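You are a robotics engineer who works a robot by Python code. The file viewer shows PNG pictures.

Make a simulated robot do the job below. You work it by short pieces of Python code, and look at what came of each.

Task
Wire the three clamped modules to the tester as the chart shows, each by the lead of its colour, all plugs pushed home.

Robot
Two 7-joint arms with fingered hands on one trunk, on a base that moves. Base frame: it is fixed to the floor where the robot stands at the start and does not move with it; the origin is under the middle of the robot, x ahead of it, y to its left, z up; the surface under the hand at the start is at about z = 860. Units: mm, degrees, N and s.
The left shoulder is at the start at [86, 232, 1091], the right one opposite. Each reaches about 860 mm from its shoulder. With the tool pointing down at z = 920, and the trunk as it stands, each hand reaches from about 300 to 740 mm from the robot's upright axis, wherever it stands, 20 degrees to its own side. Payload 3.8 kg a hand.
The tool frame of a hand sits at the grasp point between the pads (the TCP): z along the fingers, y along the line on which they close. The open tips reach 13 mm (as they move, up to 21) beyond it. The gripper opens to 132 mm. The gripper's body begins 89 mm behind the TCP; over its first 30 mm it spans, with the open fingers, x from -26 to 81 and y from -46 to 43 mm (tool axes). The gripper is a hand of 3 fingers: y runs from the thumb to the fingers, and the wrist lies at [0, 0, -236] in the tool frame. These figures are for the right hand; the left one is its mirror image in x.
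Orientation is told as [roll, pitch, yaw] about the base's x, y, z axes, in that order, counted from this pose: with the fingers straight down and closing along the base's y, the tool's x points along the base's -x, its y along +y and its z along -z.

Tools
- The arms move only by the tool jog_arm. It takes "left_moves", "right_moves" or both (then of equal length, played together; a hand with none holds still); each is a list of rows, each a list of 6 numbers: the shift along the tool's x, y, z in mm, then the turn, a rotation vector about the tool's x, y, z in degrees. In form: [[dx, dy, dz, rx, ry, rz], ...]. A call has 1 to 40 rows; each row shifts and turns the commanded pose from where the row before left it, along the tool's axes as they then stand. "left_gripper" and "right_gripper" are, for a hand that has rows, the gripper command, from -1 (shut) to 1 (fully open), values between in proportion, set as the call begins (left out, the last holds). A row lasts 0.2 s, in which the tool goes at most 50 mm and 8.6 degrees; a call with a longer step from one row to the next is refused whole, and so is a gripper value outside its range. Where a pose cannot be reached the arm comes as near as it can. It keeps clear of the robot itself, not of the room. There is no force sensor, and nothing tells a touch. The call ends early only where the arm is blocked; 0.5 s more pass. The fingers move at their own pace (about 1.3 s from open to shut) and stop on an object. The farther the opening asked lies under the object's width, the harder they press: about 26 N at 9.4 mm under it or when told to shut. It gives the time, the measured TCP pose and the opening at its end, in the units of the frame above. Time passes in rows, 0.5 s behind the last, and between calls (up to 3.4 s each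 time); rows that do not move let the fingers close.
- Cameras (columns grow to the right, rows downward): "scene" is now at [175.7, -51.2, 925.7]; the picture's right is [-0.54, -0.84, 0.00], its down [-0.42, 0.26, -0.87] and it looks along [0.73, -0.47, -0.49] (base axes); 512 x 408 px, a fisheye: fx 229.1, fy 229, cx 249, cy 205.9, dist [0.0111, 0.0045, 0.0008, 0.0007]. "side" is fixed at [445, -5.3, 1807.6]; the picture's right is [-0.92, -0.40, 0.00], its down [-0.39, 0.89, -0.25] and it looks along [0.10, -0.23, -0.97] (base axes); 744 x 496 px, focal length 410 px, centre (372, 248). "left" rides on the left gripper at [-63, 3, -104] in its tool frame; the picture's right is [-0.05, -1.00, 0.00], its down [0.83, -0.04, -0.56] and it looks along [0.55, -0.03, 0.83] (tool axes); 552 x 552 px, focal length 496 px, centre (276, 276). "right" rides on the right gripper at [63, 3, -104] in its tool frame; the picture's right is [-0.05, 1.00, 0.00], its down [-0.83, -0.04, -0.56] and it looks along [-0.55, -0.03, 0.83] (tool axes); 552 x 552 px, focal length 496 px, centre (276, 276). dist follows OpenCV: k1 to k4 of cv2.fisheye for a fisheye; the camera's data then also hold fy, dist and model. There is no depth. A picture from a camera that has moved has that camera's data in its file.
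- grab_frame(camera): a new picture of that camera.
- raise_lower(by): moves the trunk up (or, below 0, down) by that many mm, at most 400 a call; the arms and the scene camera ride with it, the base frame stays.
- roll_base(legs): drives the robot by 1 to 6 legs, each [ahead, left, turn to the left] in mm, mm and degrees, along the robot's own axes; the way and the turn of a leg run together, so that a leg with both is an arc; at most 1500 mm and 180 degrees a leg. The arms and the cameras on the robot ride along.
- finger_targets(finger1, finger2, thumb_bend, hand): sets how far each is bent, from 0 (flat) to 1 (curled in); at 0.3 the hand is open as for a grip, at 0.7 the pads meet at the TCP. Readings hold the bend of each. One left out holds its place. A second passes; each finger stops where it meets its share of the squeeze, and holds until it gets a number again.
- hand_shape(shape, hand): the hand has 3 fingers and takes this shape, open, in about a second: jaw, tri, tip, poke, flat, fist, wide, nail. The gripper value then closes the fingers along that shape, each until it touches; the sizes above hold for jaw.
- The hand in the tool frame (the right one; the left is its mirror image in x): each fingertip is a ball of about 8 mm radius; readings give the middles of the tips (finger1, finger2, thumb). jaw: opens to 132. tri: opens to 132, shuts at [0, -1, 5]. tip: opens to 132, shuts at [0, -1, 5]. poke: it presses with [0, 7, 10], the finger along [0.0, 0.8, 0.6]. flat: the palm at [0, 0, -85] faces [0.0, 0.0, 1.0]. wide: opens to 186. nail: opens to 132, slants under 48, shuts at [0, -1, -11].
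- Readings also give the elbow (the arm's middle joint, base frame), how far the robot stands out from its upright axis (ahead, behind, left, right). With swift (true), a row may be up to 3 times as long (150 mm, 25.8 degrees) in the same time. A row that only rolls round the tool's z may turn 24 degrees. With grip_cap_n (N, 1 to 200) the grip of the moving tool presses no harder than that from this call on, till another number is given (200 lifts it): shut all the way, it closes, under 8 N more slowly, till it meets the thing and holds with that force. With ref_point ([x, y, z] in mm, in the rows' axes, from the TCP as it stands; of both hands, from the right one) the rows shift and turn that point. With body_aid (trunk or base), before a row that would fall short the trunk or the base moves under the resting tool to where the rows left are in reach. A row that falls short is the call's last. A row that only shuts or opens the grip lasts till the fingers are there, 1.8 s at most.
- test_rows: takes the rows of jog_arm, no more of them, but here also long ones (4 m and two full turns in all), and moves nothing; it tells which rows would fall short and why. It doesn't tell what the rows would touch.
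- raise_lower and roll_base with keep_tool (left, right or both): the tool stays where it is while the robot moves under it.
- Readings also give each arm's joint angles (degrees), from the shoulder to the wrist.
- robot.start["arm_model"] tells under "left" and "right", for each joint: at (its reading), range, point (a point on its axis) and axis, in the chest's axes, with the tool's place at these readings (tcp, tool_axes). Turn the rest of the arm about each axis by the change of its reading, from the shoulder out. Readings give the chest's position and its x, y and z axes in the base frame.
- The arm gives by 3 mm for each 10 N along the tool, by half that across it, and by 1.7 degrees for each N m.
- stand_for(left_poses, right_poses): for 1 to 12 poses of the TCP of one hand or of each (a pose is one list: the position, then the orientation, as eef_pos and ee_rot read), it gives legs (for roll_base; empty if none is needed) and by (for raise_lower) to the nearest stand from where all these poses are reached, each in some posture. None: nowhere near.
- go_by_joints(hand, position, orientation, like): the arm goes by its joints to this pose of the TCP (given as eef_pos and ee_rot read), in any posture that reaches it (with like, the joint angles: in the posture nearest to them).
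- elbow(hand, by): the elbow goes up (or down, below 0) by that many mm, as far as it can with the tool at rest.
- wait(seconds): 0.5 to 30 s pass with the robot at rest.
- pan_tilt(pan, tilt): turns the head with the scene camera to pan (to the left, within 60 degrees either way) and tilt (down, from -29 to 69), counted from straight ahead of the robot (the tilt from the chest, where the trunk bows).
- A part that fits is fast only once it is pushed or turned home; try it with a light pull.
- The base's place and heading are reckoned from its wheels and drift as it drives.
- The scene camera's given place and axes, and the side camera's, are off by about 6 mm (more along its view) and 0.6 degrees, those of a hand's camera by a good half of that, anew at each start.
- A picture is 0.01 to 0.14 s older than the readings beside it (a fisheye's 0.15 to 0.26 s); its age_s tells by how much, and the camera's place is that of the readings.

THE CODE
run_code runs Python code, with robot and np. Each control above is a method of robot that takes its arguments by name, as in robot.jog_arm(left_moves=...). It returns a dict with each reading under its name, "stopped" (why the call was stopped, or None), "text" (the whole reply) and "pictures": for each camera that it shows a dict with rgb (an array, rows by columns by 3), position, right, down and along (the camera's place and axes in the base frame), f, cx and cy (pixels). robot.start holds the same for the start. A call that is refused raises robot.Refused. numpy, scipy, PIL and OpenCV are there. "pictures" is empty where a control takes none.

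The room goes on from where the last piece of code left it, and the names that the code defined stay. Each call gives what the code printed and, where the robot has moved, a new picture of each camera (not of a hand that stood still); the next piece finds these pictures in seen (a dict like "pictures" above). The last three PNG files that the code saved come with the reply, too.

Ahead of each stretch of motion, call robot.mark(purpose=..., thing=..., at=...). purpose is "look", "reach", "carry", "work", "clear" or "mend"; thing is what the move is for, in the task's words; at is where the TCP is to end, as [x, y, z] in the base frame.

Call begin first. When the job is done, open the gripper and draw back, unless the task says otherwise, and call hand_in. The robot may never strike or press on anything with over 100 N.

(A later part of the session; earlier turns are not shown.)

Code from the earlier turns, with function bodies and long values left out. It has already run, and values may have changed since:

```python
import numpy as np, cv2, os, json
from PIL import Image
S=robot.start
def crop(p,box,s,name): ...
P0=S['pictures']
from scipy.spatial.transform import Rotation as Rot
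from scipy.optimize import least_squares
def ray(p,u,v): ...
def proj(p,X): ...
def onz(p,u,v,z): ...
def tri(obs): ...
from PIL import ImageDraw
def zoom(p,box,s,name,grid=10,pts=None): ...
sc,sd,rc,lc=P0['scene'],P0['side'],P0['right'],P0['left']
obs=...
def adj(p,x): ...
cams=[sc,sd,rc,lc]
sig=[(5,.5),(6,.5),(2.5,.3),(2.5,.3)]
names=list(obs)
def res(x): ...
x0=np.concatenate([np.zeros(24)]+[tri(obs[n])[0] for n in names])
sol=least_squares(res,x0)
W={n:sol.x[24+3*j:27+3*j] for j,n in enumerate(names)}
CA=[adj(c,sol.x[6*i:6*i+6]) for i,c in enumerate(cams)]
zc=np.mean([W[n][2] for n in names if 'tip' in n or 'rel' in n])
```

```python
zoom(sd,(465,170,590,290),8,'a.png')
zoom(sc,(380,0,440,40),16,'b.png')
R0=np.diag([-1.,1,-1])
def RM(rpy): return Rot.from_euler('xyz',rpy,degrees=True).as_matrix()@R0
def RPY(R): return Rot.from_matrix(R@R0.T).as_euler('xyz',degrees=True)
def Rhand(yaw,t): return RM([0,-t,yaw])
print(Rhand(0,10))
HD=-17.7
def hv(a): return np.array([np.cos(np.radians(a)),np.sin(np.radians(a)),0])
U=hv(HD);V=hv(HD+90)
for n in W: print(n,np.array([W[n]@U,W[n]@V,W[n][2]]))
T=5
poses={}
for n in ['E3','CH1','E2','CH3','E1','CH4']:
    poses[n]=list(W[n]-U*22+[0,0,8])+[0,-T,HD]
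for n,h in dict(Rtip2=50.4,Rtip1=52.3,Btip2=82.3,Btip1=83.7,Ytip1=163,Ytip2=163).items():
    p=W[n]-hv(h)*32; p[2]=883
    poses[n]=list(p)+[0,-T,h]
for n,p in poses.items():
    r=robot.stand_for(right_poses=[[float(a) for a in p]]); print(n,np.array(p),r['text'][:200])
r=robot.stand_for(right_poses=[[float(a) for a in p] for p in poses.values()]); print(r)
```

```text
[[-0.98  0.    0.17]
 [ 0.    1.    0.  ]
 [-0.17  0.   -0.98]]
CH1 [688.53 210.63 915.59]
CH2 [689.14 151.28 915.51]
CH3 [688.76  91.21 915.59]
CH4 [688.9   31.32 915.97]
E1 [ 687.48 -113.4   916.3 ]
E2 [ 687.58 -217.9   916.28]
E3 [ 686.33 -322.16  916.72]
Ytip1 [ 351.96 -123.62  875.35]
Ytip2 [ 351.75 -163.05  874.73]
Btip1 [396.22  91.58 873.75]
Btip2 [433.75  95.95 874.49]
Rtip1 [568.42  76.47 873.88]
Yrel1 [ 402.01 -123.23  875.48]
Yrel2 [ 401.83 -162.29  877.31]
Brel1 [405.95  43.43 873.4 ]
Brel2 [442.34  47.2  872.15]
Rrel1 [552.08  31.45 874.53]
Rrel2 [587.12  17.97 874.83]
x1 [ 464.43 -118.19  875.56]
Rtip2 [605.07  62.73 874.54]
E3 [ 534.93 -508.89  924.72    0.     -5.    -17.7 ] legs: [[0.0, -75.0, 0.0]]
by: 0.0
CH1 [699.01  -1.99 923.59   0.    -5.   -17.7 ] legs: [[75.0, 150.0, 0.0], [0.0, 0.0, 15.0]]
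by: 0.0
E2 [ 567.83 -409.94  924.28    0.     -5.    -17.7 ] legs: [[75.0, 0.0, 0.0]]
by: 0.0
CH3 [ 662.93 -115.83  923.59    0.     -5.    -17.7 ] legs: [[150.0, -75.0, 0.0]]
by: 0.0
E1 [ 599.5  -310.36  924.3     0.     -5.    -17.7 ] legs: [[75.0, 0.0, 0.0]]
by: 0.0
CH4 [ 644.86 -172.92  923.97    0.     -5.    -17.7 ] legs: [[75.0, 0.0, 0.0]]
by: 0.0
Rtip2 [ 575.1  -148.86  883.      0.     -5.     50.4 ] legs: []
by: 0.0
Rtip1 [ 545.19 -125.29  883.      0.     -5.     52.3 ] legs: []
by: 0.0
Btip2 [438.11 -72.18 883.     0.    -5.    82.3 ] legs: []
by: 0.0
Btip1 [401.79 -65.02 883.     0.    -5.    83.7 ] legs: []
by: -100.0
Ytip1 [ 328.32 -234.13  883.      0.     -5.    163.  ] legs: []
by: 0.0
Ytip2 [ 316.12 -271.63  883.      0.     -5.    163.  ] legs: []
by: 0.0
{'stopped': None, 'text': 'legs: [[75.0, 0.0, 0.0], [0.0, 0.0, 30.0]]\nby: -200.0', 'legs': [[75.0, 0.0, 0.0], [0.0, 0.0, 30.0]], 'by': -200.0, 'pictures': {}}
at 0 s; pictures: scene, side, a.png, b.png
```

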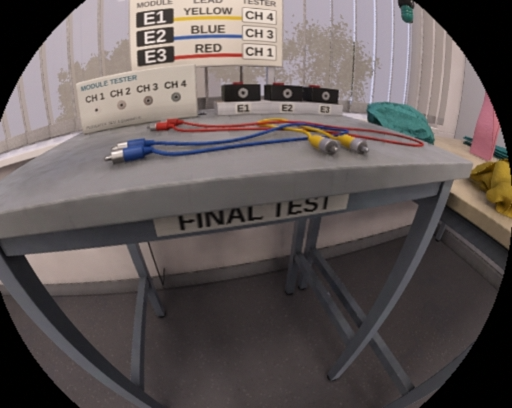

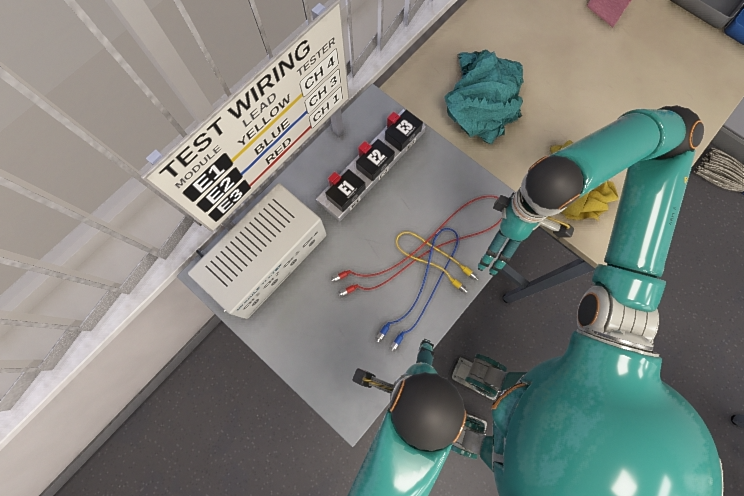

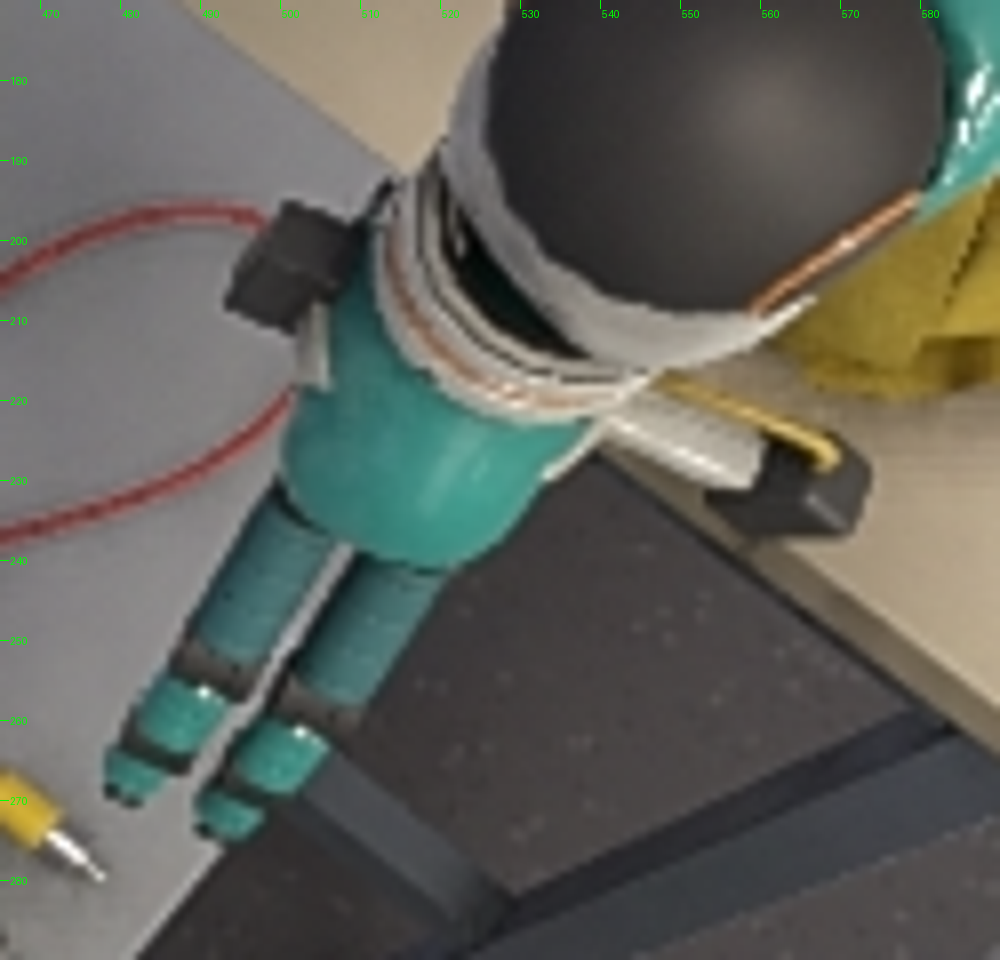

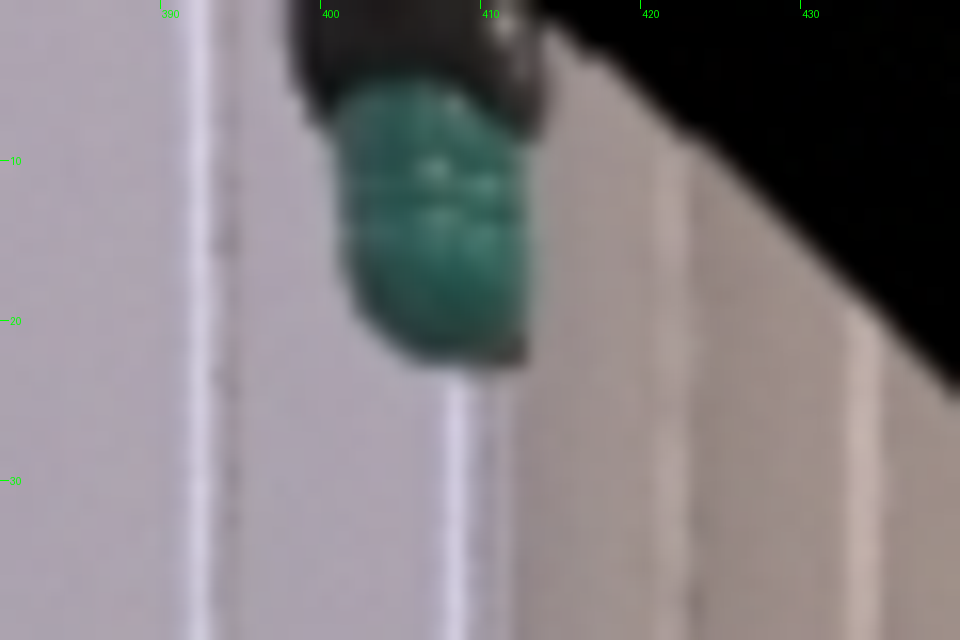

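```python
AM=S['arm_model']
def fk(side,q,full=False):
    m=AM[side]; Rt=np.eye(3); t=np.zeros(3); pts=[]
    for i in range(7):
        a=np.array(m['axis'][i]);a=a/np.linalg.norm(a);p=np.array(m['point'][i])
        pts.append(Rt@p+t)
        Ri=Rot.from_rotvec(a*np.radians(q[i]-m['at'][i])).as_matrix()
        t=Rt@(p-Ri@p)+t; Rt=Rt@Ri
    P=Rt@np.array(m['tcp'])+t; Rr=Rt@np.array(m['tool_axes']).T
    return (P,Rr,pts) if full else (P,Rr)
def chest(st): return np.array(st['chest position']),np.array(st['chest axes']).T
cp,cR=chest(S)
P,Rr=fk('right',S['right_joint angles']); print(cp+cR@P, RPY(cR@Rr))
def ik(side,P,Rr,q0,cp,cR,w=0.02):
    Pc=cR.T@(np.array(P)-cp); Rc=cR.T@Rr
    rg=np.array(AM[side]['range']); q0=np.clip(q0,rg[:,0]+1,rg[:,1]-1)
    def f(q):
        p,r=fk(side,q)
        return np.concatenate([p-Pc,Rot.from_matrix(r@Rc.T).as_rotvec()*300,(q-q0)*w])
    s=least_squares(f,q0,bounds=(rg[:,0],rg[:,1]),max_nfev=60)
    return s.x,np.linalg.norm(s.fun[:6])
q0=np.array(S['right_joint angles'])
for du in (0,70):
  print('du',du)
  for n,p in poses.items():
    q,e=ik('right',p[:3],RM(p[3:]),q0,cp+U*du,cR)
    print(n,q.round(0),round(e,1),(cp+U*du+cR@fk('right',q,True)[2][3]).round(0))
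print(proj(sd,S['right_eef_pos']))
def rows_between(P0_,R0_,P1,R1,n):
    rv=Rot.from_matrix(R0_.T@R1).as_rotvec()
    rows=[];Pc=np.array(P0_,float);Rc=R0_.copy()
    for i in range(1,n+1):
        Pn=np.array(P0_)+(np.array(P1)-P0_)*i/n; Rn=R0_@Rot.from_rotvec(rv*i/n).as_matrix()
        rows.append([float(a) for a in list(Rc.T@(Pn-Pc))+list(np.degrees(Rot.from_matrix(Rc.T@Rn).as_rotvec()))])
        Pc,Rc=Pn,Rn
    return rows
for n in ['E3','E2','E1','CH4','CH3','CH1','Rtip2','Btip1']:
    p=poses[n]
    r=robot.test_rows(right_moves=rows_between(S['right_eef_pos'],RM(S['right_ee_rot']),p[:3],RM(p[3:]),10)); print(n,r['text'])
```

```text
[ 307.03 -313.53 1054.49] [0.05 0.02 0.  ]
du 0
E3 [  68.   82.  -15.   79.   78. -108.  -63.] 0.0 [ 237. -522. 1054.]
CH1 [-55. 147.  90.  96.  99. -60. -17.] 215.0 [ 302. -419. 1170.]
E2 [-28. 143.  37.  74. 129. -68. -61.] 0.0 [ 259. -433. 1230.]
CH3 [-55. 147.  90.  90. 100. -69. -24.] 128.7 [ 302. -420. 1168.]
E1 [-57. 147.  89.  70. 103. -85. -44.] 1.4 [ 303. -422. 1161.]
CH4 [-56. 147.  90.  85. 101. -74. -28.] 88.3 [ 302. -420. 1167.]
Rtip2 [-59. 147.  90.  93. 103. -71. -90.] 54.3 [ 304. -423. 1155.]
Rtip1 [-58. 147.  90.  99. 102. -70. -86.] 52.3 [ 303. -422. 1159.]
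Btip2 [-54. 147.  90. 116. 104. -69. -99.] 46.2 [ 302. -419. 1171.]
Btip1 [-53. 147.  90. 122. 103. -69. -95.] 42.0 [ 301. -418. 1175.]
Ytip1 [  65.   69.  -16.  139.  100. -115. -172.] 2.9 [ 264. -494.  989.]
Ytip2 [  58.   73.   -9.  143.  103. -115. -172.] 21.8 [ 237. -514.  997.]
du 70
E3 [ 45.  94.  -2.  97.  92. -99. -53.] 0.0 [ 233. -571. 1089.]
CH1 [-53. 147.  90. 102. 100. -62. -11.] 194.4 [ 367. -439. 1177.]
E2 [-13. 133.  31.  96. 120. -67. -48.] 0.0 [ 274. -492. 1240.]
CH3 [-53. 147.  90.  97. 101. -72. -16.] 103.9 [ 367. -439. 1175.]
E1 [-21. 147.  40.  93. 125. -64. -40.] 0.0 [ 326. -430. 1256.]
CH4 [-54. 147.  90.  94. 102. -77. -20.] 60.5 [ 368. -440. 1174.]
Rtip2 [-57. 147.  90. 104. 102. -72. -79.] 33.3 [ 370. -443. 1162.]
Rtip1 [-56. 147.  90. 110. 101. -71. -75.] 36.7 [ 369. -442. 1166.]
Btip2 [-52. 147.  90. 127. 103. -67. -88.] 47.1 [ 366. -438. 1180.]
Btip1 [-50. 147.  90. 132. 103. -66. -83.] 48.5 [ 365. -437. 1186.]
Ytip1 [  68.   66.  -18.  144.  107. -115. -162.] 33.4 [ 345. -503.  985.]
Ytip2 [  55.   73.   -5.  144.  109. -115. -172.] 40.0 [ 293. -539.  990.]
[501.89 231.11]
E3 every row is in reach
right fingertips at the last pose, as now bent (base frame): [[546.0, -435.0, 918.0], [569.0, -442.0, 920.0], [512.0, -580.0, 920.0]]
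E2 every row is in reach
right fingertips at the last pose, as now bent (base frame): [[579.0, -336.0, 918.0], [602.0, -343.0, 920.0], [545.0, -481.0, 920.0]]
E1 right hand would fall short: row 10 (row 10: joint 2 at its end (1 is at the shoulder); short by 4.0 mm and 0.0 degrees; another posture of the arm reaches the last pose; with body_aid the robot looks for a place from which the rows are in reach)
right fingertips at the last pose, as now bent (base frame): [[611.0, -236.0, 918.0], [634.0, -244.0, 920.0], [577.0, -382.0, 920.0]]
CH4 right hand would fall short: row 7, 8, 9, 10 (row 7: joint 2 at its end (1 is at the shoulder); short by 14.0 mm and 0.0 degrees; another posture of the arm reaches the last pose; with body_aid the robot looks for a place from which the rows are in reach)
right fingertips at the last pose, as now bent (base frame): [[656.0, -99.0, 918.0], [679.0, -106.0, 920.0], [622.0, -245.0, 920.0]]
CH3 right hand would fall short: row 6, 7, 8, 9, 10 (row 6: joint 2 at its end (1 is at the shoulder); short by 13.0 mm and 1.0 degrees; another posture of the arm reaches the last pose; with body_aid the robot looks for a place from which the rows are in reach)
right fingertips at the last pose, as now bent (base frame): [[674.0, -42.0, 918.0], [697.0, -49.0, 920.0], [640.0, -187.0, 920.0]]
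CH1 right hand would fall short: row 5, 6, 7, 8, 9, 10 (row 5: joint 2 at its end (1 is at the shoulder); short by 30.0 mm and 1.0 degrees; no clear posture reaches the last pose from here; it does with the base 100.0 mm ahead and 0.0 to the left; it does with the tool turned by [28.0, -9.0, 3.0] degrees about the base axes; with body_aid the robot looks for a place from which the rows are in reach)
right fingertips at the last pose, as now bent (base frame): [[711.0, 72.0, 918.0], [733.0, 65.0, 920.0], [677.0, -74.0, 920.0]]
Rtip2 right hand would fall short: row 8, 9, 10 (row 8: joint 2 at its end (1 is at the shoulder); short by 12.0 mm and 2.0 degrees; another posture of the arm reaches the last pose; with body_aid the robot looks for a place from which the rows are in reach)
right fingertips at the last pose, as now bent (base frame): [[511.0, -111.0, 877.0], [526.0, -92.0, 879.0], [633.0, -196.0, 879.0]]
Btip1 right hand would fall short: row 9, 10 (row 9: joint 2 at its end (1 is at the shoulder); short by 30.0 mm and 8.0 degrees; the last pose is in reach with the trunk moved by 50.0 mm; with body_aid the robot looks for a place from which the rows are in reach)
right fingertips at the last pose, as now bent (base frame): [[327.0, -68.0, 877.0], [330.0, -44.0, 879.0], [477.0, -73.0, 879.0]]
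at 0 s; pictures: scene, side
```

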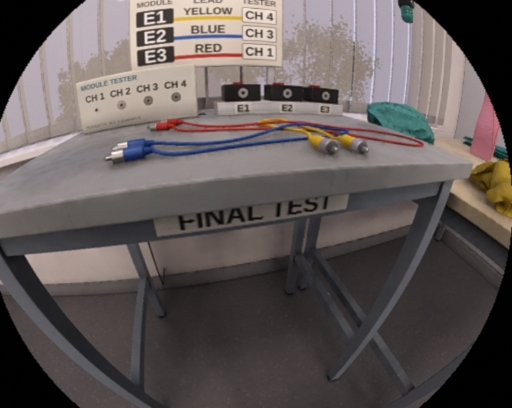

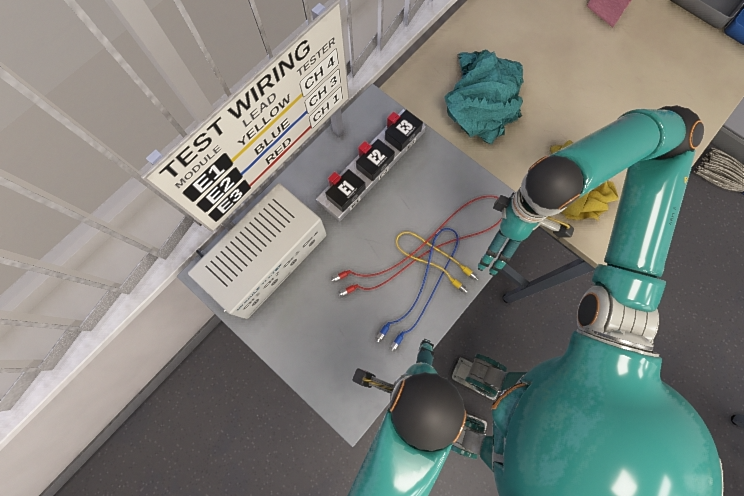

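```python
import time
def rod(a,ang):
    K=np.array([[0,-a[2],a[1]],[a[2],0,-a[0]],[-a[1],a[0],0]]);return np.eye(3)+np.sin(ang)*K+(1-np.cos(ang))*K@K
MD={s:dict(ax=[np.array(a)/np.linalg.norm(a) for a in AM[s]['axis']],pt=[np.array(p) for p in AM[s]['point']],at=np.array(AM[s]['at']),rg=np.array(AM[s]['range']),tcp=np.array(AM[s]['tcp']),ta=Rot.from_matrix(np.array(AM[s]['tool_axes']).T).as_matrix()) for s in('left','right')}
def fkj(side,q):
    m=MD[side];Rt=np.eye(3);t=np.zeros(3);pts=[];axs=[]
    for i in range(7):
        a=m['ax'][i];p=m['pt'][i];pts.append(Rt@p+t);axs.append(Rt@a)
        Ri=rod(a,np.radians(q[i]-m['at'][i]));t=Rt@(p-Ri@p)+t;Rt=Rt@Ri
    P=Rt@m['tcp']+t;pts=np.array(pts);axs=np.array(axs)
    J=np.vstack([np.cross(axs,P-pts).T,axs.T*300])*np.pi/180
    return P,Rt@m['ta'],J,pts
def ik2(side,P,Rr,q0,cp,cR,it=60,center=0.3):
    m=MD[side];Pc=cR.T@(np.array(P)-cp);Rc=cR.T@Rr;q=np.array(q0,float);lo,hi=m['rg'].T
    for k in range(it):
        p,r,J,pts=fkj(side,q)
        e=np.concatenate([Pc-p,Rot.from_matrix(Rc@r.T).as_rotvec()*300])
        Ji=J.T@np.linalg.inv(J@J.T+0.05*np.eye(6))
        dq=Ji@e
        if k<it-8 and center:
            g=np.exp(-(q-lo)/15)-np.exp(-(hi-q)/15)
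            n=np.linalg.svd(J)[2][-1]; dq+=np.clip(n@g*100*center,-4,4)*n
        mx=np.abs(dq).max()
        if mx>15:dq*=15/mx
        q=np.clip(q+dq,lo,hi)
    return q,np.linalg.norm(e),np.minimum(q-lo,hi-q).min(),cp+cR@pts[3]
rng=np.random.default_rng(0)
t0=time.time()
for n in ['CH1','CH4','E3','Rtip2','Btip1','Ytip1']:
    p=poses[n];sols=[]
    for k in range(25):
        qq=rng.uniform(*MD['right']['rg'].T)
        q,e,mg,el=ik2('right',p[:3],RM(p[3:]),qq,cp+U*70,cR)
        if e<1 and not any(np.abs(q-s[0]).max()<15 for s in sols): sols.append((q,mg,el))
    print(n)
    for q,mg,el in sols: print('  ',q.round(0),round(mg),el.round(0))
print(time.time()-t0)
```

```text
CH1
   [140. -19. 117.  48. -98. -90. -71.] 4 [ 384.  -31. 1133.]
   [129.  25. -88.  48. -77.  88. 158.] 14 [ 467. -206. 1152.]
   [125.  24. -79.  48.  94. -92. -21.] 23 [ 471. -208. 1135.]
   [ 136.   24. -107.   48.  -59.   80.  155.] 17 [ 457. -194. 1183.]
CH4
   [148. -20. 124.  88.  78.  83.  73.] 3 [ 365.  -20. 1165.]
   [130.  59. -95.  89. -75.  81. 162.] 10 [ 429. -390. 1190.]
   [126.  59. -89.  89. 102. -84. -17.] 31 [ 432. -395. 1174.]
   [ 102.   51.  -49.   88. -100.  107.  164.] 8 [ 449. -389. 1066.]
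E3
   [133.  16. 107. 100.  80.  85.  22.] 30 [ 464. -208. 1169.]
   [ 60. 105. -29.  98. 101. -87. -55.] 28 [ 223. -565. 1145.]
   [ 138.   17.  112.  100. -104.  -80. -157.] 15 [ 457. -211. 1193.]
   [ 66. 106. -35.  98. -78.  86. 125.] 29 [ 223. -564. 1150.]
   [ -9. 116.  32.  93. 109. -79. -58.] 31 [ 221. -549. 1186.]
   [115. 108. -88. 100. -78.  83. 125.] 32 [ 222. -560. 1167.]
   [-11. 115.  35.  93. -71.  79. 122.] 32 [ 221. -549. 1184.]
Rtip2
   [121.  65. -86. 106. -80.  77. 107.] 38 [ 420. -425. 1155.]
   [122.  65. -88. 106. 100. -76. -73.] 38 [ 420. -424. 1159.]
Btip1
   [125.  56. -83. 134.  99. -74. -69.] 10 [ 442. -377. 1170.]
   [125.  56. -83. 134. -81.  74. 111.] 10 [ 442. -377. 1170.]
Ytip1
5.937302589416504
at 0 s; pictures: none, as the robot has not moved
```

```python
def stand(du,dv,h):
    Rz=Rot.from_euler('z',h,degrees=True).as_matrix()
    return U*du+V*dv+Rz@cp, Rz@cR
seed=np.array([122,65,-88,106,100,-76,-73.])
def evalst(du,dv,h,verbose=False):
    c,r=stand(du,dv,h);out=[]
    for n in ['E3','CH1','E1','Rtip2','Btip1','Ytip1','Ytip2']:
        p=poses[n];q0=seed.copy();q0[6]=-20-(p[5]+18)*0.7
        q,e,mg,el=ik2('right',p[:3],RM(p[3:]),q0,c,r,it=35)
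        out.append(mg if e<1 else -e)
        if verbose: print(n,q.round(0),round(e,1),el.round(0))
    return np.array(out)
for h in (0,-18):
  for du in (0,30,60):
    for dv in (0,60,120,180):
        print(h,du,dv,evalst(du,dv,h).round(0))
```

```text
0 0 0 [ 30. -17.  31.  36.  21. -31. -82.]
0 0 60 [  30.   27.   30.   37.   13. -111. -159.]
0 0 120 [  30.   29.   30.   37.    6. -184. -230.]
0 0 180 [  30.   30.   30.   37.    2. -254. -300.]
0 30 0 [ 31.  21.  31.  37.  16. -18. -85.]
0 30 60 [  31.   29.   30.   37.    7. -122. -173.]
0 30 120 [  32.   30.   30.   36.    1. -195. -231.]
0 30 180 [  31.   31.   30.   34.  -27. -249. -298.]
0 60 0 [  31.   27.   31.   37.   12.  -58. -113.]
0 60 60 [  32.   30.   30.   33.    3. -151. -199.]
0 60 120 [  33.   31.   30.   29.  -35. -219. -255.]
0 60 180 [  33.   31.   31.   27.  -74. -273. -297.]
-18 0 0 [ 30. -84.  30.  34.  38. -61. -86.]
-18 0 60 [  29.  -52.   30.   35.   30. -103. -139.]
-18 0 120 [  28.  -25.   30.   35.   23. -161. -206.]
-18 0 180 [   9.    9.   30.   35.   18. -230. -275.]
-18 30 0 [ 31. -64.  31.  35.  33. -34. -60.]
-18 30 60 [  30.  -32.   31.   36.   24.  -76. -117.]
-18 30 120 [  29.   -2.   31.   36.   17. -144. -195.]
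-18 30 180 [  28.   28.   31.   36.   12. -221. -269.]
-18 60 0 [ 31. -44.  32.  36.  28.  -6. -33.]
-18 60 60 [ 31. -12.  32.  37.  19. -50. -93.]
-18 60 120 [  30.   28.   32.   37.   11. -126. -185.]
-18 60 180 [  29.   30.   31.   37.    6. -214. -264.]
at 0 s; pictures: none, as the robot has not moved
```

```python
def allsol(side,P,Rr,c,r,N=25):
    sols=[]
    for k in range(N):
        qq=rng.uniform(*MD[side]['rg'].T)
        q,e,mg,el=ik2(side,P,Rr,qq,c,r,it=50)
        if e<1 and not any(np.abs(q-s[0]).max()<20 for s in sols): sols.append((q,mg,el))
    return sols
for st in [(0,0,0),(-60,0,0),(-80,0,-18),(0,-150,0),(0,-200,-18),(30,60,0)]:
    c,r=stand(*st); print('stand',st)
    for n in['Ytip1','Ytip2']:
        p=poses[n]
        for q,mg,el in allsol('right',p[:3],RM(p[3:]),c,r,20): print('  ',n,q.round(0),round(mg),el.round(0))
```

```text
stand (0, 0, 0)
   Ytip1 [101.  92. -65. 141. -74.  85.   0.] 3 [ 236. -516. 1139.]
   Ytip1 [-23. 129.  54. 134. -66.  69.  -9.] 10 [ 208. -484. 1220.]
   Ytip1 [ -6. 135.  35. 134. 120. -61. 166.] 6 [ 201. -459. 1259.]
   Ytip2 [-10. 121.  40. 136. -67.  72. -14.] 8 [ 171. -510. 1209.]
   Ytip2 [ 154.  -20.  128.  142. -104.  -77.   23.] 2 [ 280.    8. 1189.]
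   Ytip2 [121. 103. -90. 143. 106. -80. 171.] 1 [ 184. -530. 1171.]
   Ytip2 [ 156.  -19.  130.  142.   75.   75. -156.] 2 [ 279.    4. 1201.]
   Ytip2 [ 70.  97. -33. 141. -74.  90.  -6.] 3 [ 191. -539. 1117.]
   Ytip2 [ 140.  102. -111.  143.  105.  -77.  170.] 1 [ 183. -526. 1185.]
   Ytip2 [-40. 118.  71. 135. 109. -77. 168.] 4 [ 174. -521. 1181.]
stand (-60, 0, 0)
   Ytip1 [107.  91. -73. 129. 105. -85. 170.] 2 [ 188. -492. 1144.]
   Ytip1 [ 153.  -21.  129.  128. -104.  -80.   37.] 2 [ 227.   26. 1180.]
   Ytip1 [-27. 132.  54. 121. 116. -70. 161.] 11 [ 166. -455. 1219.]
   Ytip1 [126.  91. -96. 129. 107. -78. 168.] 4 [ 185. -484. 1178.]
   Ytip1 [-28. 132.  55. 121. -65.  70. -19.] 15 [ 166. -456. 1218.]
   Ytip1 [110.  91. -78. 129. -75.  84. -11.] 15 [ 188. -490. 1151.]
   Ytip2 [-12. 128.  37. 124. 117. -68. 155.] 17 [ 135. -471. 1227.]
   Ytip2 [-19. 126.  45. 123. -65.  71. -24.] 21 [ 136. -478. 1214.]
   Ytip2 [ 77.  94. -40. 129. -76.  92. -15.] 15 [ 154. -515. 1108.]
   Ytip2 [ 85.  96. -51. 130. 105. -89. 164.] 8 [ 152. -513. 1126.]
   Ytip2 [ 149.  -15.  125.  130. -105.  -79.   29.] 8 [ 252.    2. 1182.]
   Ytip2 [125.  99. -97. 131. 106. -79. 162.] 10 [ 148. -503. 1175.]
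   Ytip2 [ 151.  -14.  127.  130.   75.   77. -151.] 9 [ 251.   -0. 1191.]
stand (-80, 0, -18)
   Ytip1 [119.  62. -83. 107. -75.  85. -20.] 30 [ 148. -460. 1147.]
   Ytip2 [123.  68. -89. 110. -73.  82. -25.] 33 [ 119. -479. 1164.]
   Ytip2 [125.  68. -93. 110. 108. -80. 154.] 18 [ 119. -476. 1174.]
stand (0, -150, 0)
   Ytip1 [ 111.   60.  -70.  125.  102.  -89. -163.] 9 [ 321. -538. 1115.]
   Ytip1 [121.  62. -83. 126. -75.  80.  15.] 18 [ 315. -535. 1158.]
   Ytip2 [ 109.   68.  -68.  131.  102.  -88. -165.] 7 [ 297. -574. 1116.]
   Ytip2 [117.  69. -79. 131. -76.  82.  13.] 13 [ 292. -572. 1150.]
   Ytip2 [ 138.   69. -104.  131.  -70.   68.    9.] 13 [ 278. -552. 1221.]
   Ytip2 [ 89.  57. -43. 130. -83. 108.  18.] 7 [ 304. -558. 1020.]
   Ytip2 [ 156.   63. -126.  130.  -63.   54.    2.] 14 [ 260. -516. 1282.]
stand (0, -200, -18)
   Ytip1 [ 154.   26. -115.   99.  136.  -56.  167.] 5 [ 215. -457. 1276.]
   Ytip1 [124.  30. -79.  99. -76.  85.   5.] 30 [ 258. -525. 1137.]
   Ytip2 [131.  38. -89. 106. -70.  76.   2.] 38 [ 238. -553. 1180.]
   Ytip2 [ 155.   32. -117.  106.  133.  -54.  167.] 5 [ 204. -488. 1285.]
stand (30, 60, 0)
   Ytip1 [-15. 112.  48. 143. -70.  79. -11.] 1 [ 190. -487. 1174.]
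   Ytip1 [  9. 113.  24. 144. -69.  77. -12.] 0 [ 189. -485. 1181.]
   Ytip2 [-27. 101.  60. 143. 107. -86. 162.] 1 [ 145. -507. 1142.]
   Ytip2 [-35. 102.  67. 142. -73.  84. -18.] 2 [ 144. -505. 1149.]
   Ytip2 [-12. 100.  47. 143. -73.  89. -17.] 1 [ 148. -510. 1125.]
   Ytip2 [-66. 103.  94. 142. -74.  80. -19.] 0 [ 142. -499. 1172.]
at 0 s; pictures: none, as the robot has not moved
```

```python
from scipy.interpolate import CubicSpline, PchipInterpolator
st=S; LOG=[]
def cur(side='right'): return np.array(st[side+'_eef_pos'],float),RM(st[side+'_ee_rot'])
def torows(P,Rr,Ps,Rs):
    rows=[]
    for Pn,Rn in zip(Ps,Rs):
        rows.append([float(a) for a in list(Rr.T@(Pn-P))+list(np.degrees(Rot.from_matrix(Rr.T@Rn).as_rotvec()))]);P,Rr=Pn,Rn
    return rows
def path(wps,side='right',v=40,w=7.5,nmin=2,start=None,n=None,ease=0.6):
    """wps: list of [x,y,z,roll,pitch,yaw]; smooth, eased; yaw taken as given (unwrapped from the start)"""
    s0=np.array(list(st[side+'_eef_pos'])+list(st[side+'_ee_rot']),float) if start is None else np.array(start,float)
    A=np.vstack([s0]+[np.array(p,float) for p in wps])
    A[0,5]+=360*np.round((A[1,5]-A[0,5])/360)
    seg=np.maximum(np.linalg.norm(np.diff(A[:,:3],axis=0),axis=1)/v,np.linalg.norm(np.diff(A[:,3:],axis=0),axis=1)/w)+1e-6
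    s=np.concatenate([[0],np.cumsum(seg)]);f=PchipInterpolator(s,A)
    N=n or max(nmin,int(np.ceil(s[-1])))
    while True:
        t=np.arange(1,N+1)/N
        a=min(0.35,2.0/N)
        tt=np.linspace(0,1,400);vel=np.minimum(1,np.minimum(tt,1-tt)/a*ease+(1-ease));cum=np.concatenate([[0],np.cumsum((vel[1:]+vel[:-1])/2)]);cum/=cum[-1]
        Q=f(np.interp(t,tt,cum)*s[-1])
        rows=torows(s0[:3],RM(s0[3:]),Q[:,:3],[RM(q[3:]) for q in Q])
        r=np.array(rows)
        if n or (np.linalg.norm(r[:,:3],axis=1).max()<=min(49,v*1.15) and np.linalg.norm(r[:,3:],axis=1).max()<=8.5): return rows
        N+=1
def upd(r,tag=None,show=True):
    global st
    st={**st,**{k:v for k,v in r.items() if k!='pictures'}}
    if show: print(tag,'stopped',r['stopped'],'t',st['t'],'pos',st['right_eef_pos'],st['right_ee_rot'],'w',st['right_gripper_width'],'q',st['right_joint angles'],'tips',st['right_fingertips'])
    if r['stopped']: print(r['text'])
    return r
SH={}
def shot(tag):
    r=robot.grab_frame(camera='right'); p=r['pictures']['right']
    SH[tag]=dict(p=p,P=np.array(st['right_eef_pos'],float),R=RM(st['right_ee_rot']),tips=np.array(st['right_fingertips']),w=st['right_gripper_width'])
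    Image.fromarray(np.asarray(p['rgb']).astype(np.uint8)).save('pics/k_%s.png'%tag)
    return p
cA,rA=stand(55,0,0)
p=np.array(poses['Rtip2']);hover=p.copy();hover[2]=1000;hover[:3]-=hv(50)*15;hover[4]=-5
qh,e,mg,el=ik2('right',hover[:3],RM(hover[3:]),seed,cA,rA);print(hover,qh,e,el)
for t in np.linspace(0,1,11):
    P,Rr,J,pts=fkj('right',q0+(qh-q0)*t);print((cA+rA@P).round(0),RPY(rA@Rr).round(0),(cA+rA@pts[3]).round(0))
print(robot.test_rows(left_moves=path([[420,340,1135,0,0,95]],'left'))['text'])
```

```text
[ 565.46 -160.35 1000.      0.     -5.     50.4 ] [132.4   67.62 -83.71  99.87 111.03 -88.41 -79.26] 2.8754533104258936e-13 [ 385.31 -422.6  1207.22]
[ 359. -330. 1054.] [0. 0. 0.] [ 184. -550. 1189.]
[ 381. -331. 1048.] [ 6. -1.  2.] [ 191. -558. 1166.]
[ 404. -325. 1039.] [12. -2.  4.] [ 206. -561. 1144.]
[ 428. -313. 1030.] [16. -3.  8.] [ 227. -560. 1127.]
[ 452. -294. 1021.] [19. -4. 13.] [ 253. -553. 1115.]
[ 475. -270. 1013.] [20. -6. 19.] [ 282. -541. 1111.]
[ 495. -242. 1006.] [20. -7. 25.] [ 311. -524. 1115.]
[ 514. -215. 1001.] [18. -8. 31.] [ 338. -503. 1127.]
[ 530. -190.  997.] [13. -8. 38.] [ 361. -478. 1147.]
[ 547. -171.  996.] [ 7. -7. 45.] [ 377. -451. 1175.]
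[ 565. -160. 1000.] [ 0. -5. 50.] [ 385. -423. 1207.]
every row is in reach
left fingertips at the last pose, as now bent (base frame): [[346.0, 345.0, 1131.0], [348.0, 322.0, 1131.0], [496.0, 347.0, 1132.0]]
at 0 s; pictures: scene, side
```

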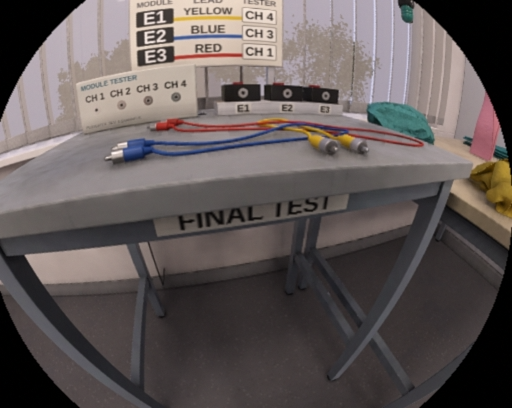

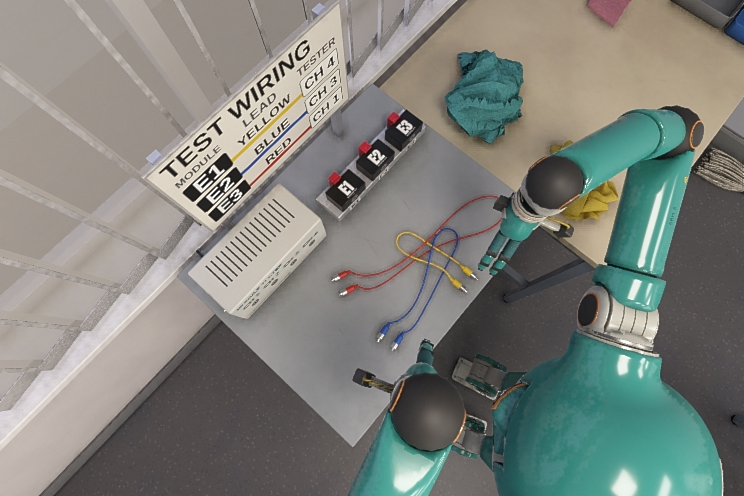

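```python
robot.mark(purpose='reach',thing='red lead',at=[565,-160,1005])
upd(robot.roll_base(legs=[[52,-17,0]]),'base'); print(st['robot x, y, heading'],st['chest position'])
robot.mark(purpose='clear',thing='idle left hand out of the work area',at=[470,325,1135])
upd(robot.jog_arm(left_moves=path([[470,325,1135,0,0,95]],'left',v=45,w=8)),'left')
robot.mark(purpose='reach',thing='red lead',at=[565,-160,1005])
upd(robot.go_by_joints(hand='right',position=[565,-160,1005],orientation=[0,-4,50.4],like=[124,66,-86,100,103,-82,-75]),'hover')
print(st['left_eef_pos'],st['left_ee_rot'],st['chest position'],st['chest axes'])
p=shot('h1')
```

```text
base stopped None t 1.3 pos [360.6, -329.2, 1055.1] [-0.1, 0.2, 0.1] w 132.0 q [31.2, 111.5, 35.0, 125.6, 129.8, -106.3, -33.9] tips [[11.6, 74.5, 5.1], [-11.9, 73.6, 5.1], [0.4, -74.9, 4.8]]
[47.7, -18.1, 0.0] [93.1, -15.8, 1074.8]
left stopped None t 4.3 pos [360.5, -329.0, 1054.3] [-0.1, 0.1, 0.1] w 132.0 q [31.2, 111.5, 34.9, 125.6, 129.7, -106.3, -33.9] tips [[11.6, 74.5, 5.1], [-11.9, 73.6, 5.1], [0.4, -74.9, 4.8]]
hover stopped None t 8.3 pos [565.4, -160.4, 1004.7] [0.1, -3.9, 50.6] w 132.0 q [131.4, 66.8, -81.1, 98.7, 110.7, -91.5, -78.9] tips [[11.6, 74.5, 5.1], [-11.9, 73.6, 5.1], [0.4, -74.9, 4.8]]
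[468.4, 324.2, 1134.4] [0.3, 0.0, 94.7] [93.2, -15.6, 1073.8] [[0.8924, 0.002, -0.4512], [-0.0022, 1.0, 0.0], [0.4512, 0.0011, 0.8924]]
at 8 s; pictures: scene, right, left, side, k_h1.png
```

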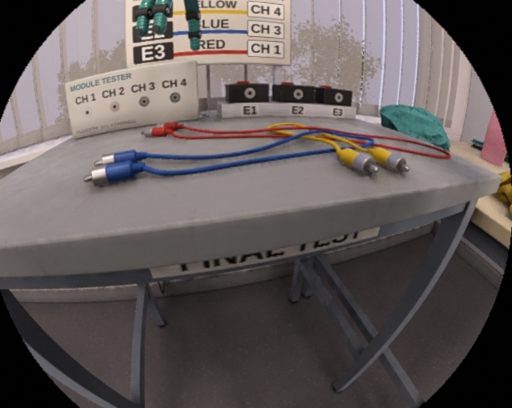

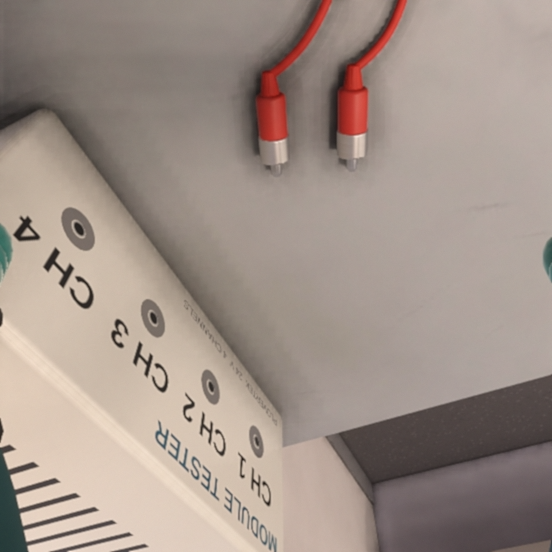

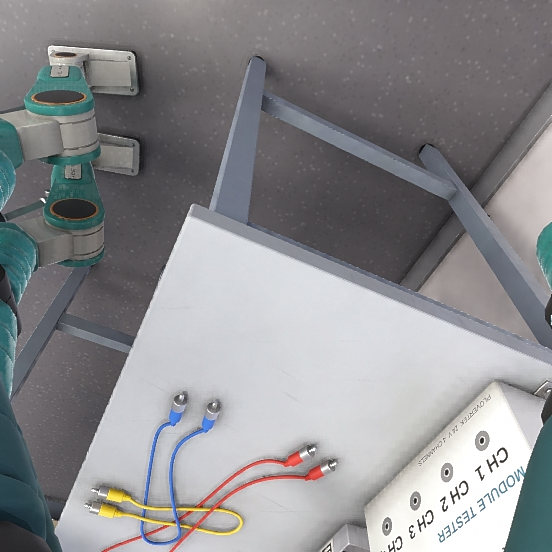

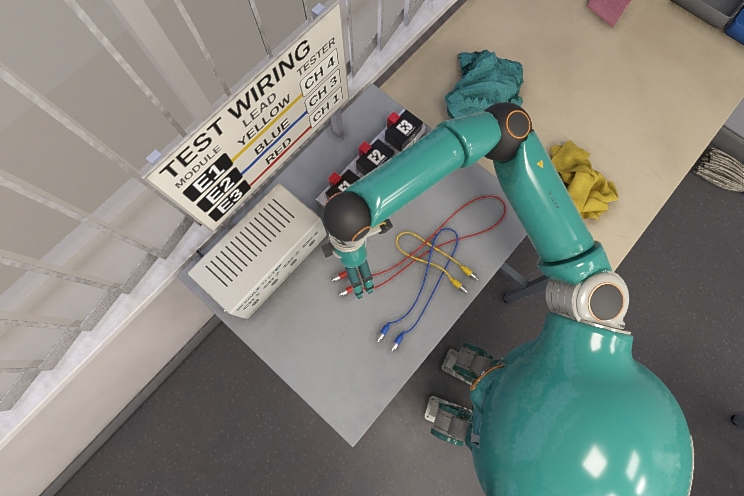

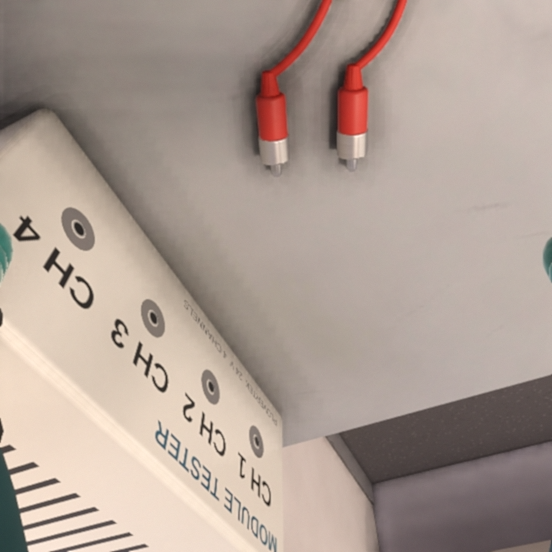

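```python
p=SH['h1']['p']; P1=dict(seen)
zoom(p,(240,50,390,190),7,'a.png')
zoom(p,(40,190,190,350),6,'b.png')
zoom(seen['scene'],(120,0,220,70),10,'c.png')
print({k:v for k,v in p.items() if k!='rgb'})
Pq,Rq=SH['h1']['P'],SH['h1']['R']
print(Rq.T@(p['position']-Pq),Rq.T@p['right'],Rq.T@p['down'],Rq.T@p['along'])
Pq,Rq=np.array(S['right_eef_pos']),RM(S['right_ee_rot'])
print(Rq.T@(rc['position']-Pq),Rq.T@rc['right'],Rq.T@rc['down'],Rq.T@rc['along'])
for n in ['CH1','CH2','CH3','CH4','Rtip1','Rtip2','Rrel1','Rrel2']: print(n,proj(p,W[n]))
```

```text
{'position': array([ 519.5, -210.5, 1104.8]), 'right': array([-0.74,  0.68,  0.  ]), 'down': array([0.54, 0.58, 0.61]), 'along': array([ 0.41,  0.45, -0.79]), 'f': 495.7, 'cx': 276.0, 'cy': 276.0, 'age_s': 0.035}
[  60.88    3.85 -104.48] [-0.06  1.    0.  ] [-0.83 -0.04 -0.55] [-0.55 -0.03  0.83]
[  62.88    4.12 -102.7 ] [-0.05  1.   -0.  ] [-0.83 -0.04 -0.56] [-0.56 -0.03  0.83]
CH1 [258.59 444.56]
CH2 [213.09 391.05]
CH3 [156.85 322.66]
CH4 [ 82.94 234.93]
Rtip1 [356.96 173.33]
Rtip2 [279.99 179.29]
Rrel1 [358.58  75.98]
Rrel2 [274.85  82.02]
at 8 s; pictures: a.png, b.png, c.png
```

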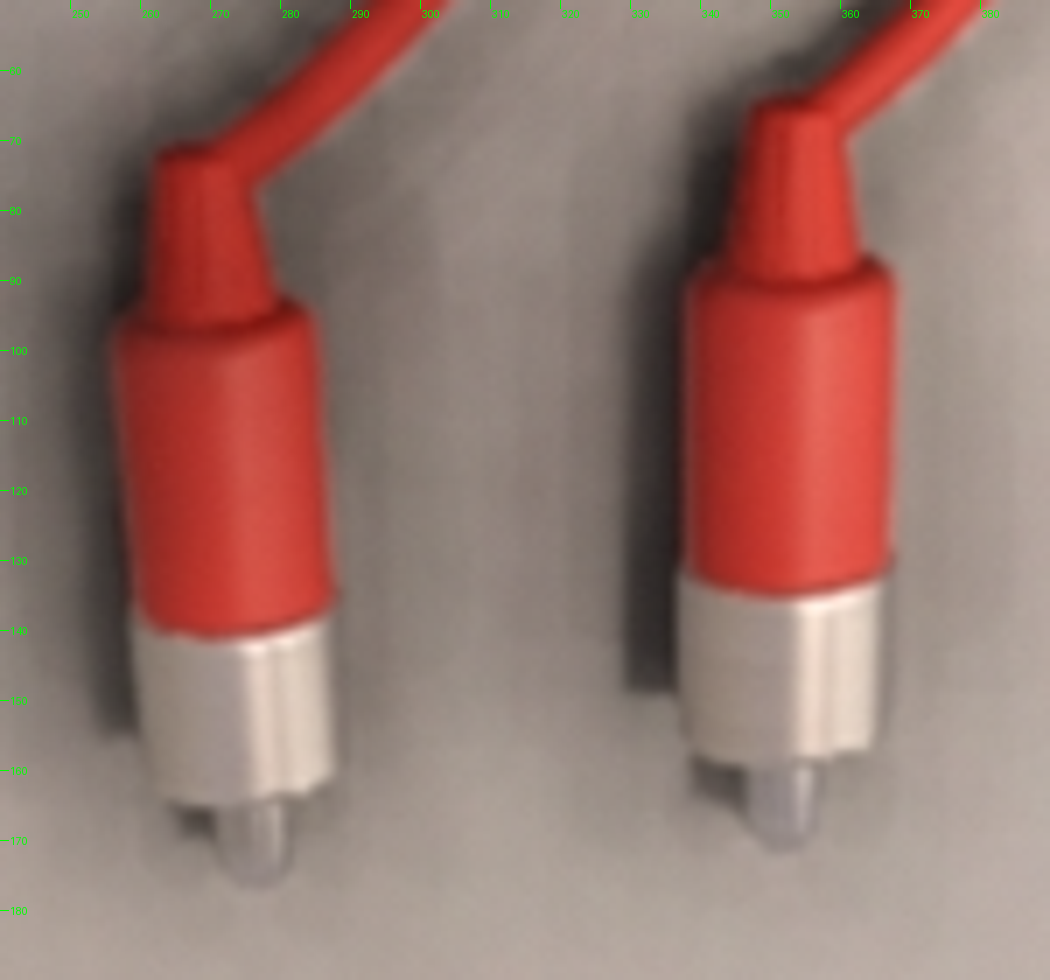

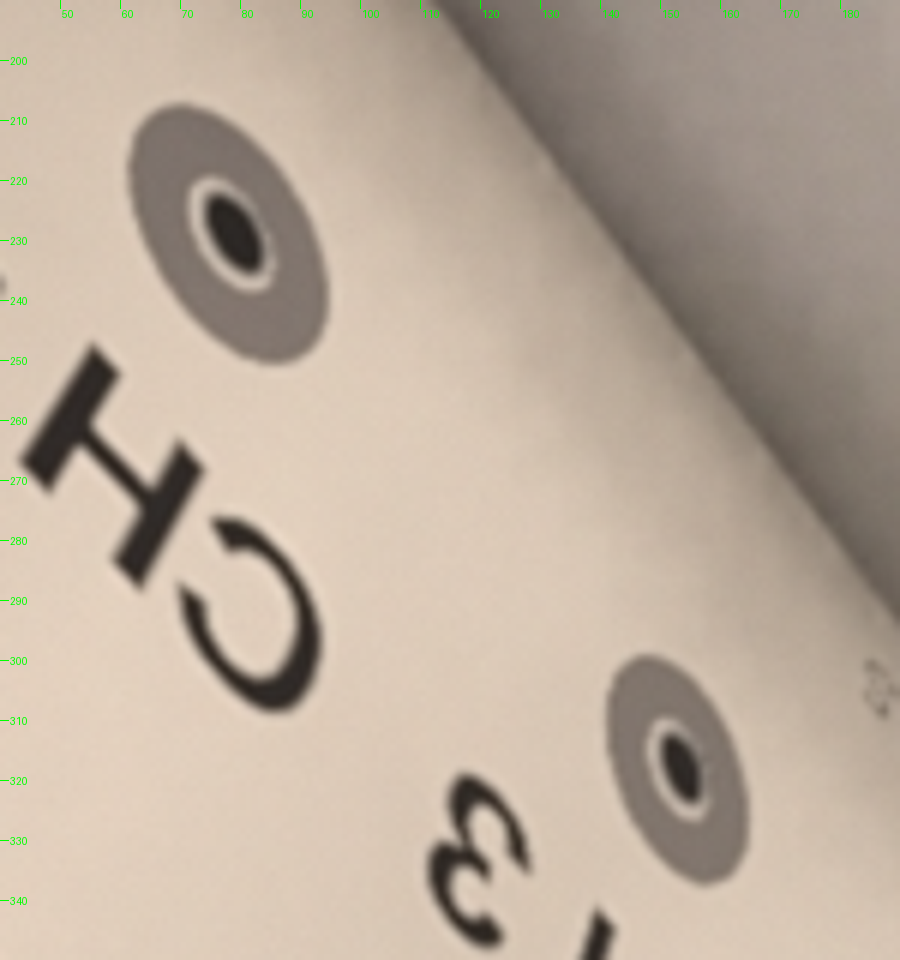

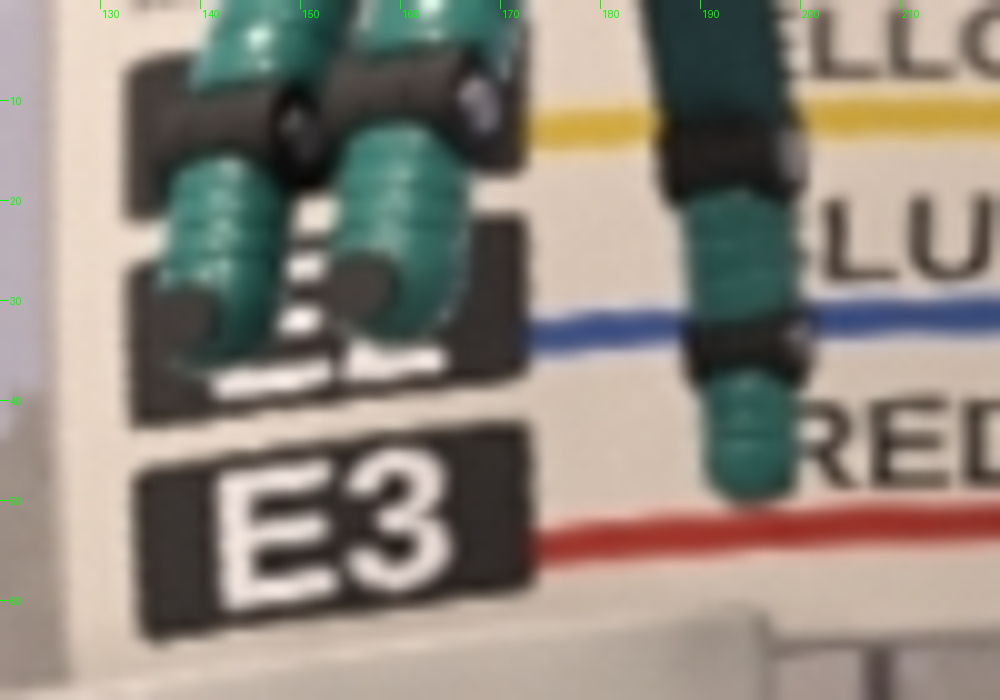

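```python
p=SH['h1']['p']
for z in (874.5,):
    f=onz(p,274.3,160.0,z);b=onz(p,270.6,93.2,z);t=onz(p,276.3,177,z);e=onz(p,268.8,72.5,z)
    print(f,b,t,np.linalg.norm(f-b),np.linalg.norm(t-f),np.linalg.norm(e-b),np.degrees(np.arctan2(*(t-e)[1::-1])))
    print('dia',np.linalg.norm(onz(p,257.3,117,z)-onz(p,286.8,116,z)))
def gv(w): return float(-1+2*w/132)
hd=np.degrees(np.arctan2(*(t-e)[1::-1]))
G=f-hv(hd)*22.5
tg=[G[0]-2,G[1]-2,920,0,-4,hd]
robot.mark(purpose='reach',thing='red lead',at=[float(G[0]),float(G[1]),883])
upd(robot.jog_arm(right_moves=path([tg],n=6),right_gripper=gv(26)),'down')
print(tg)
p=shot('h2')
zoom(p,(150,120,400,370),4,'a.png')
r=robot.grab_frame(camera='scene');zoom(r['pictures']['scene'],(120,40,230,150),9,'b.png')
```

```text
[ 590.53 -133.84  874.5 ] [ 569.65 -158.95  874.5 ] [ 596.05 -126.36  874.5 ] 32.658966603937124 9.291336618842905 9.095010670715029 51.19195592681103
dia 13.871622382536119
down stopped None t 9.9 pos [576.6, -153.5, 918.2] [0.0, -3.7, 51.0] w 46.1 q [123.0, 64.5, -84.0, 101.0, 103.4, -82.7, -78.1] tips [[11.1, 25.0, 5.4], [-12.2, 25.1, 5.5], [-0.8, -39.0, 4.4]]
[np.float64(574.429888512382), np.float64(-153.3726199973164), 920, 0, -4, np.float64(51.19195592681103)]
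at 10 s; pictures: scene, right, side, k_h2.png, a.png, b.png
```

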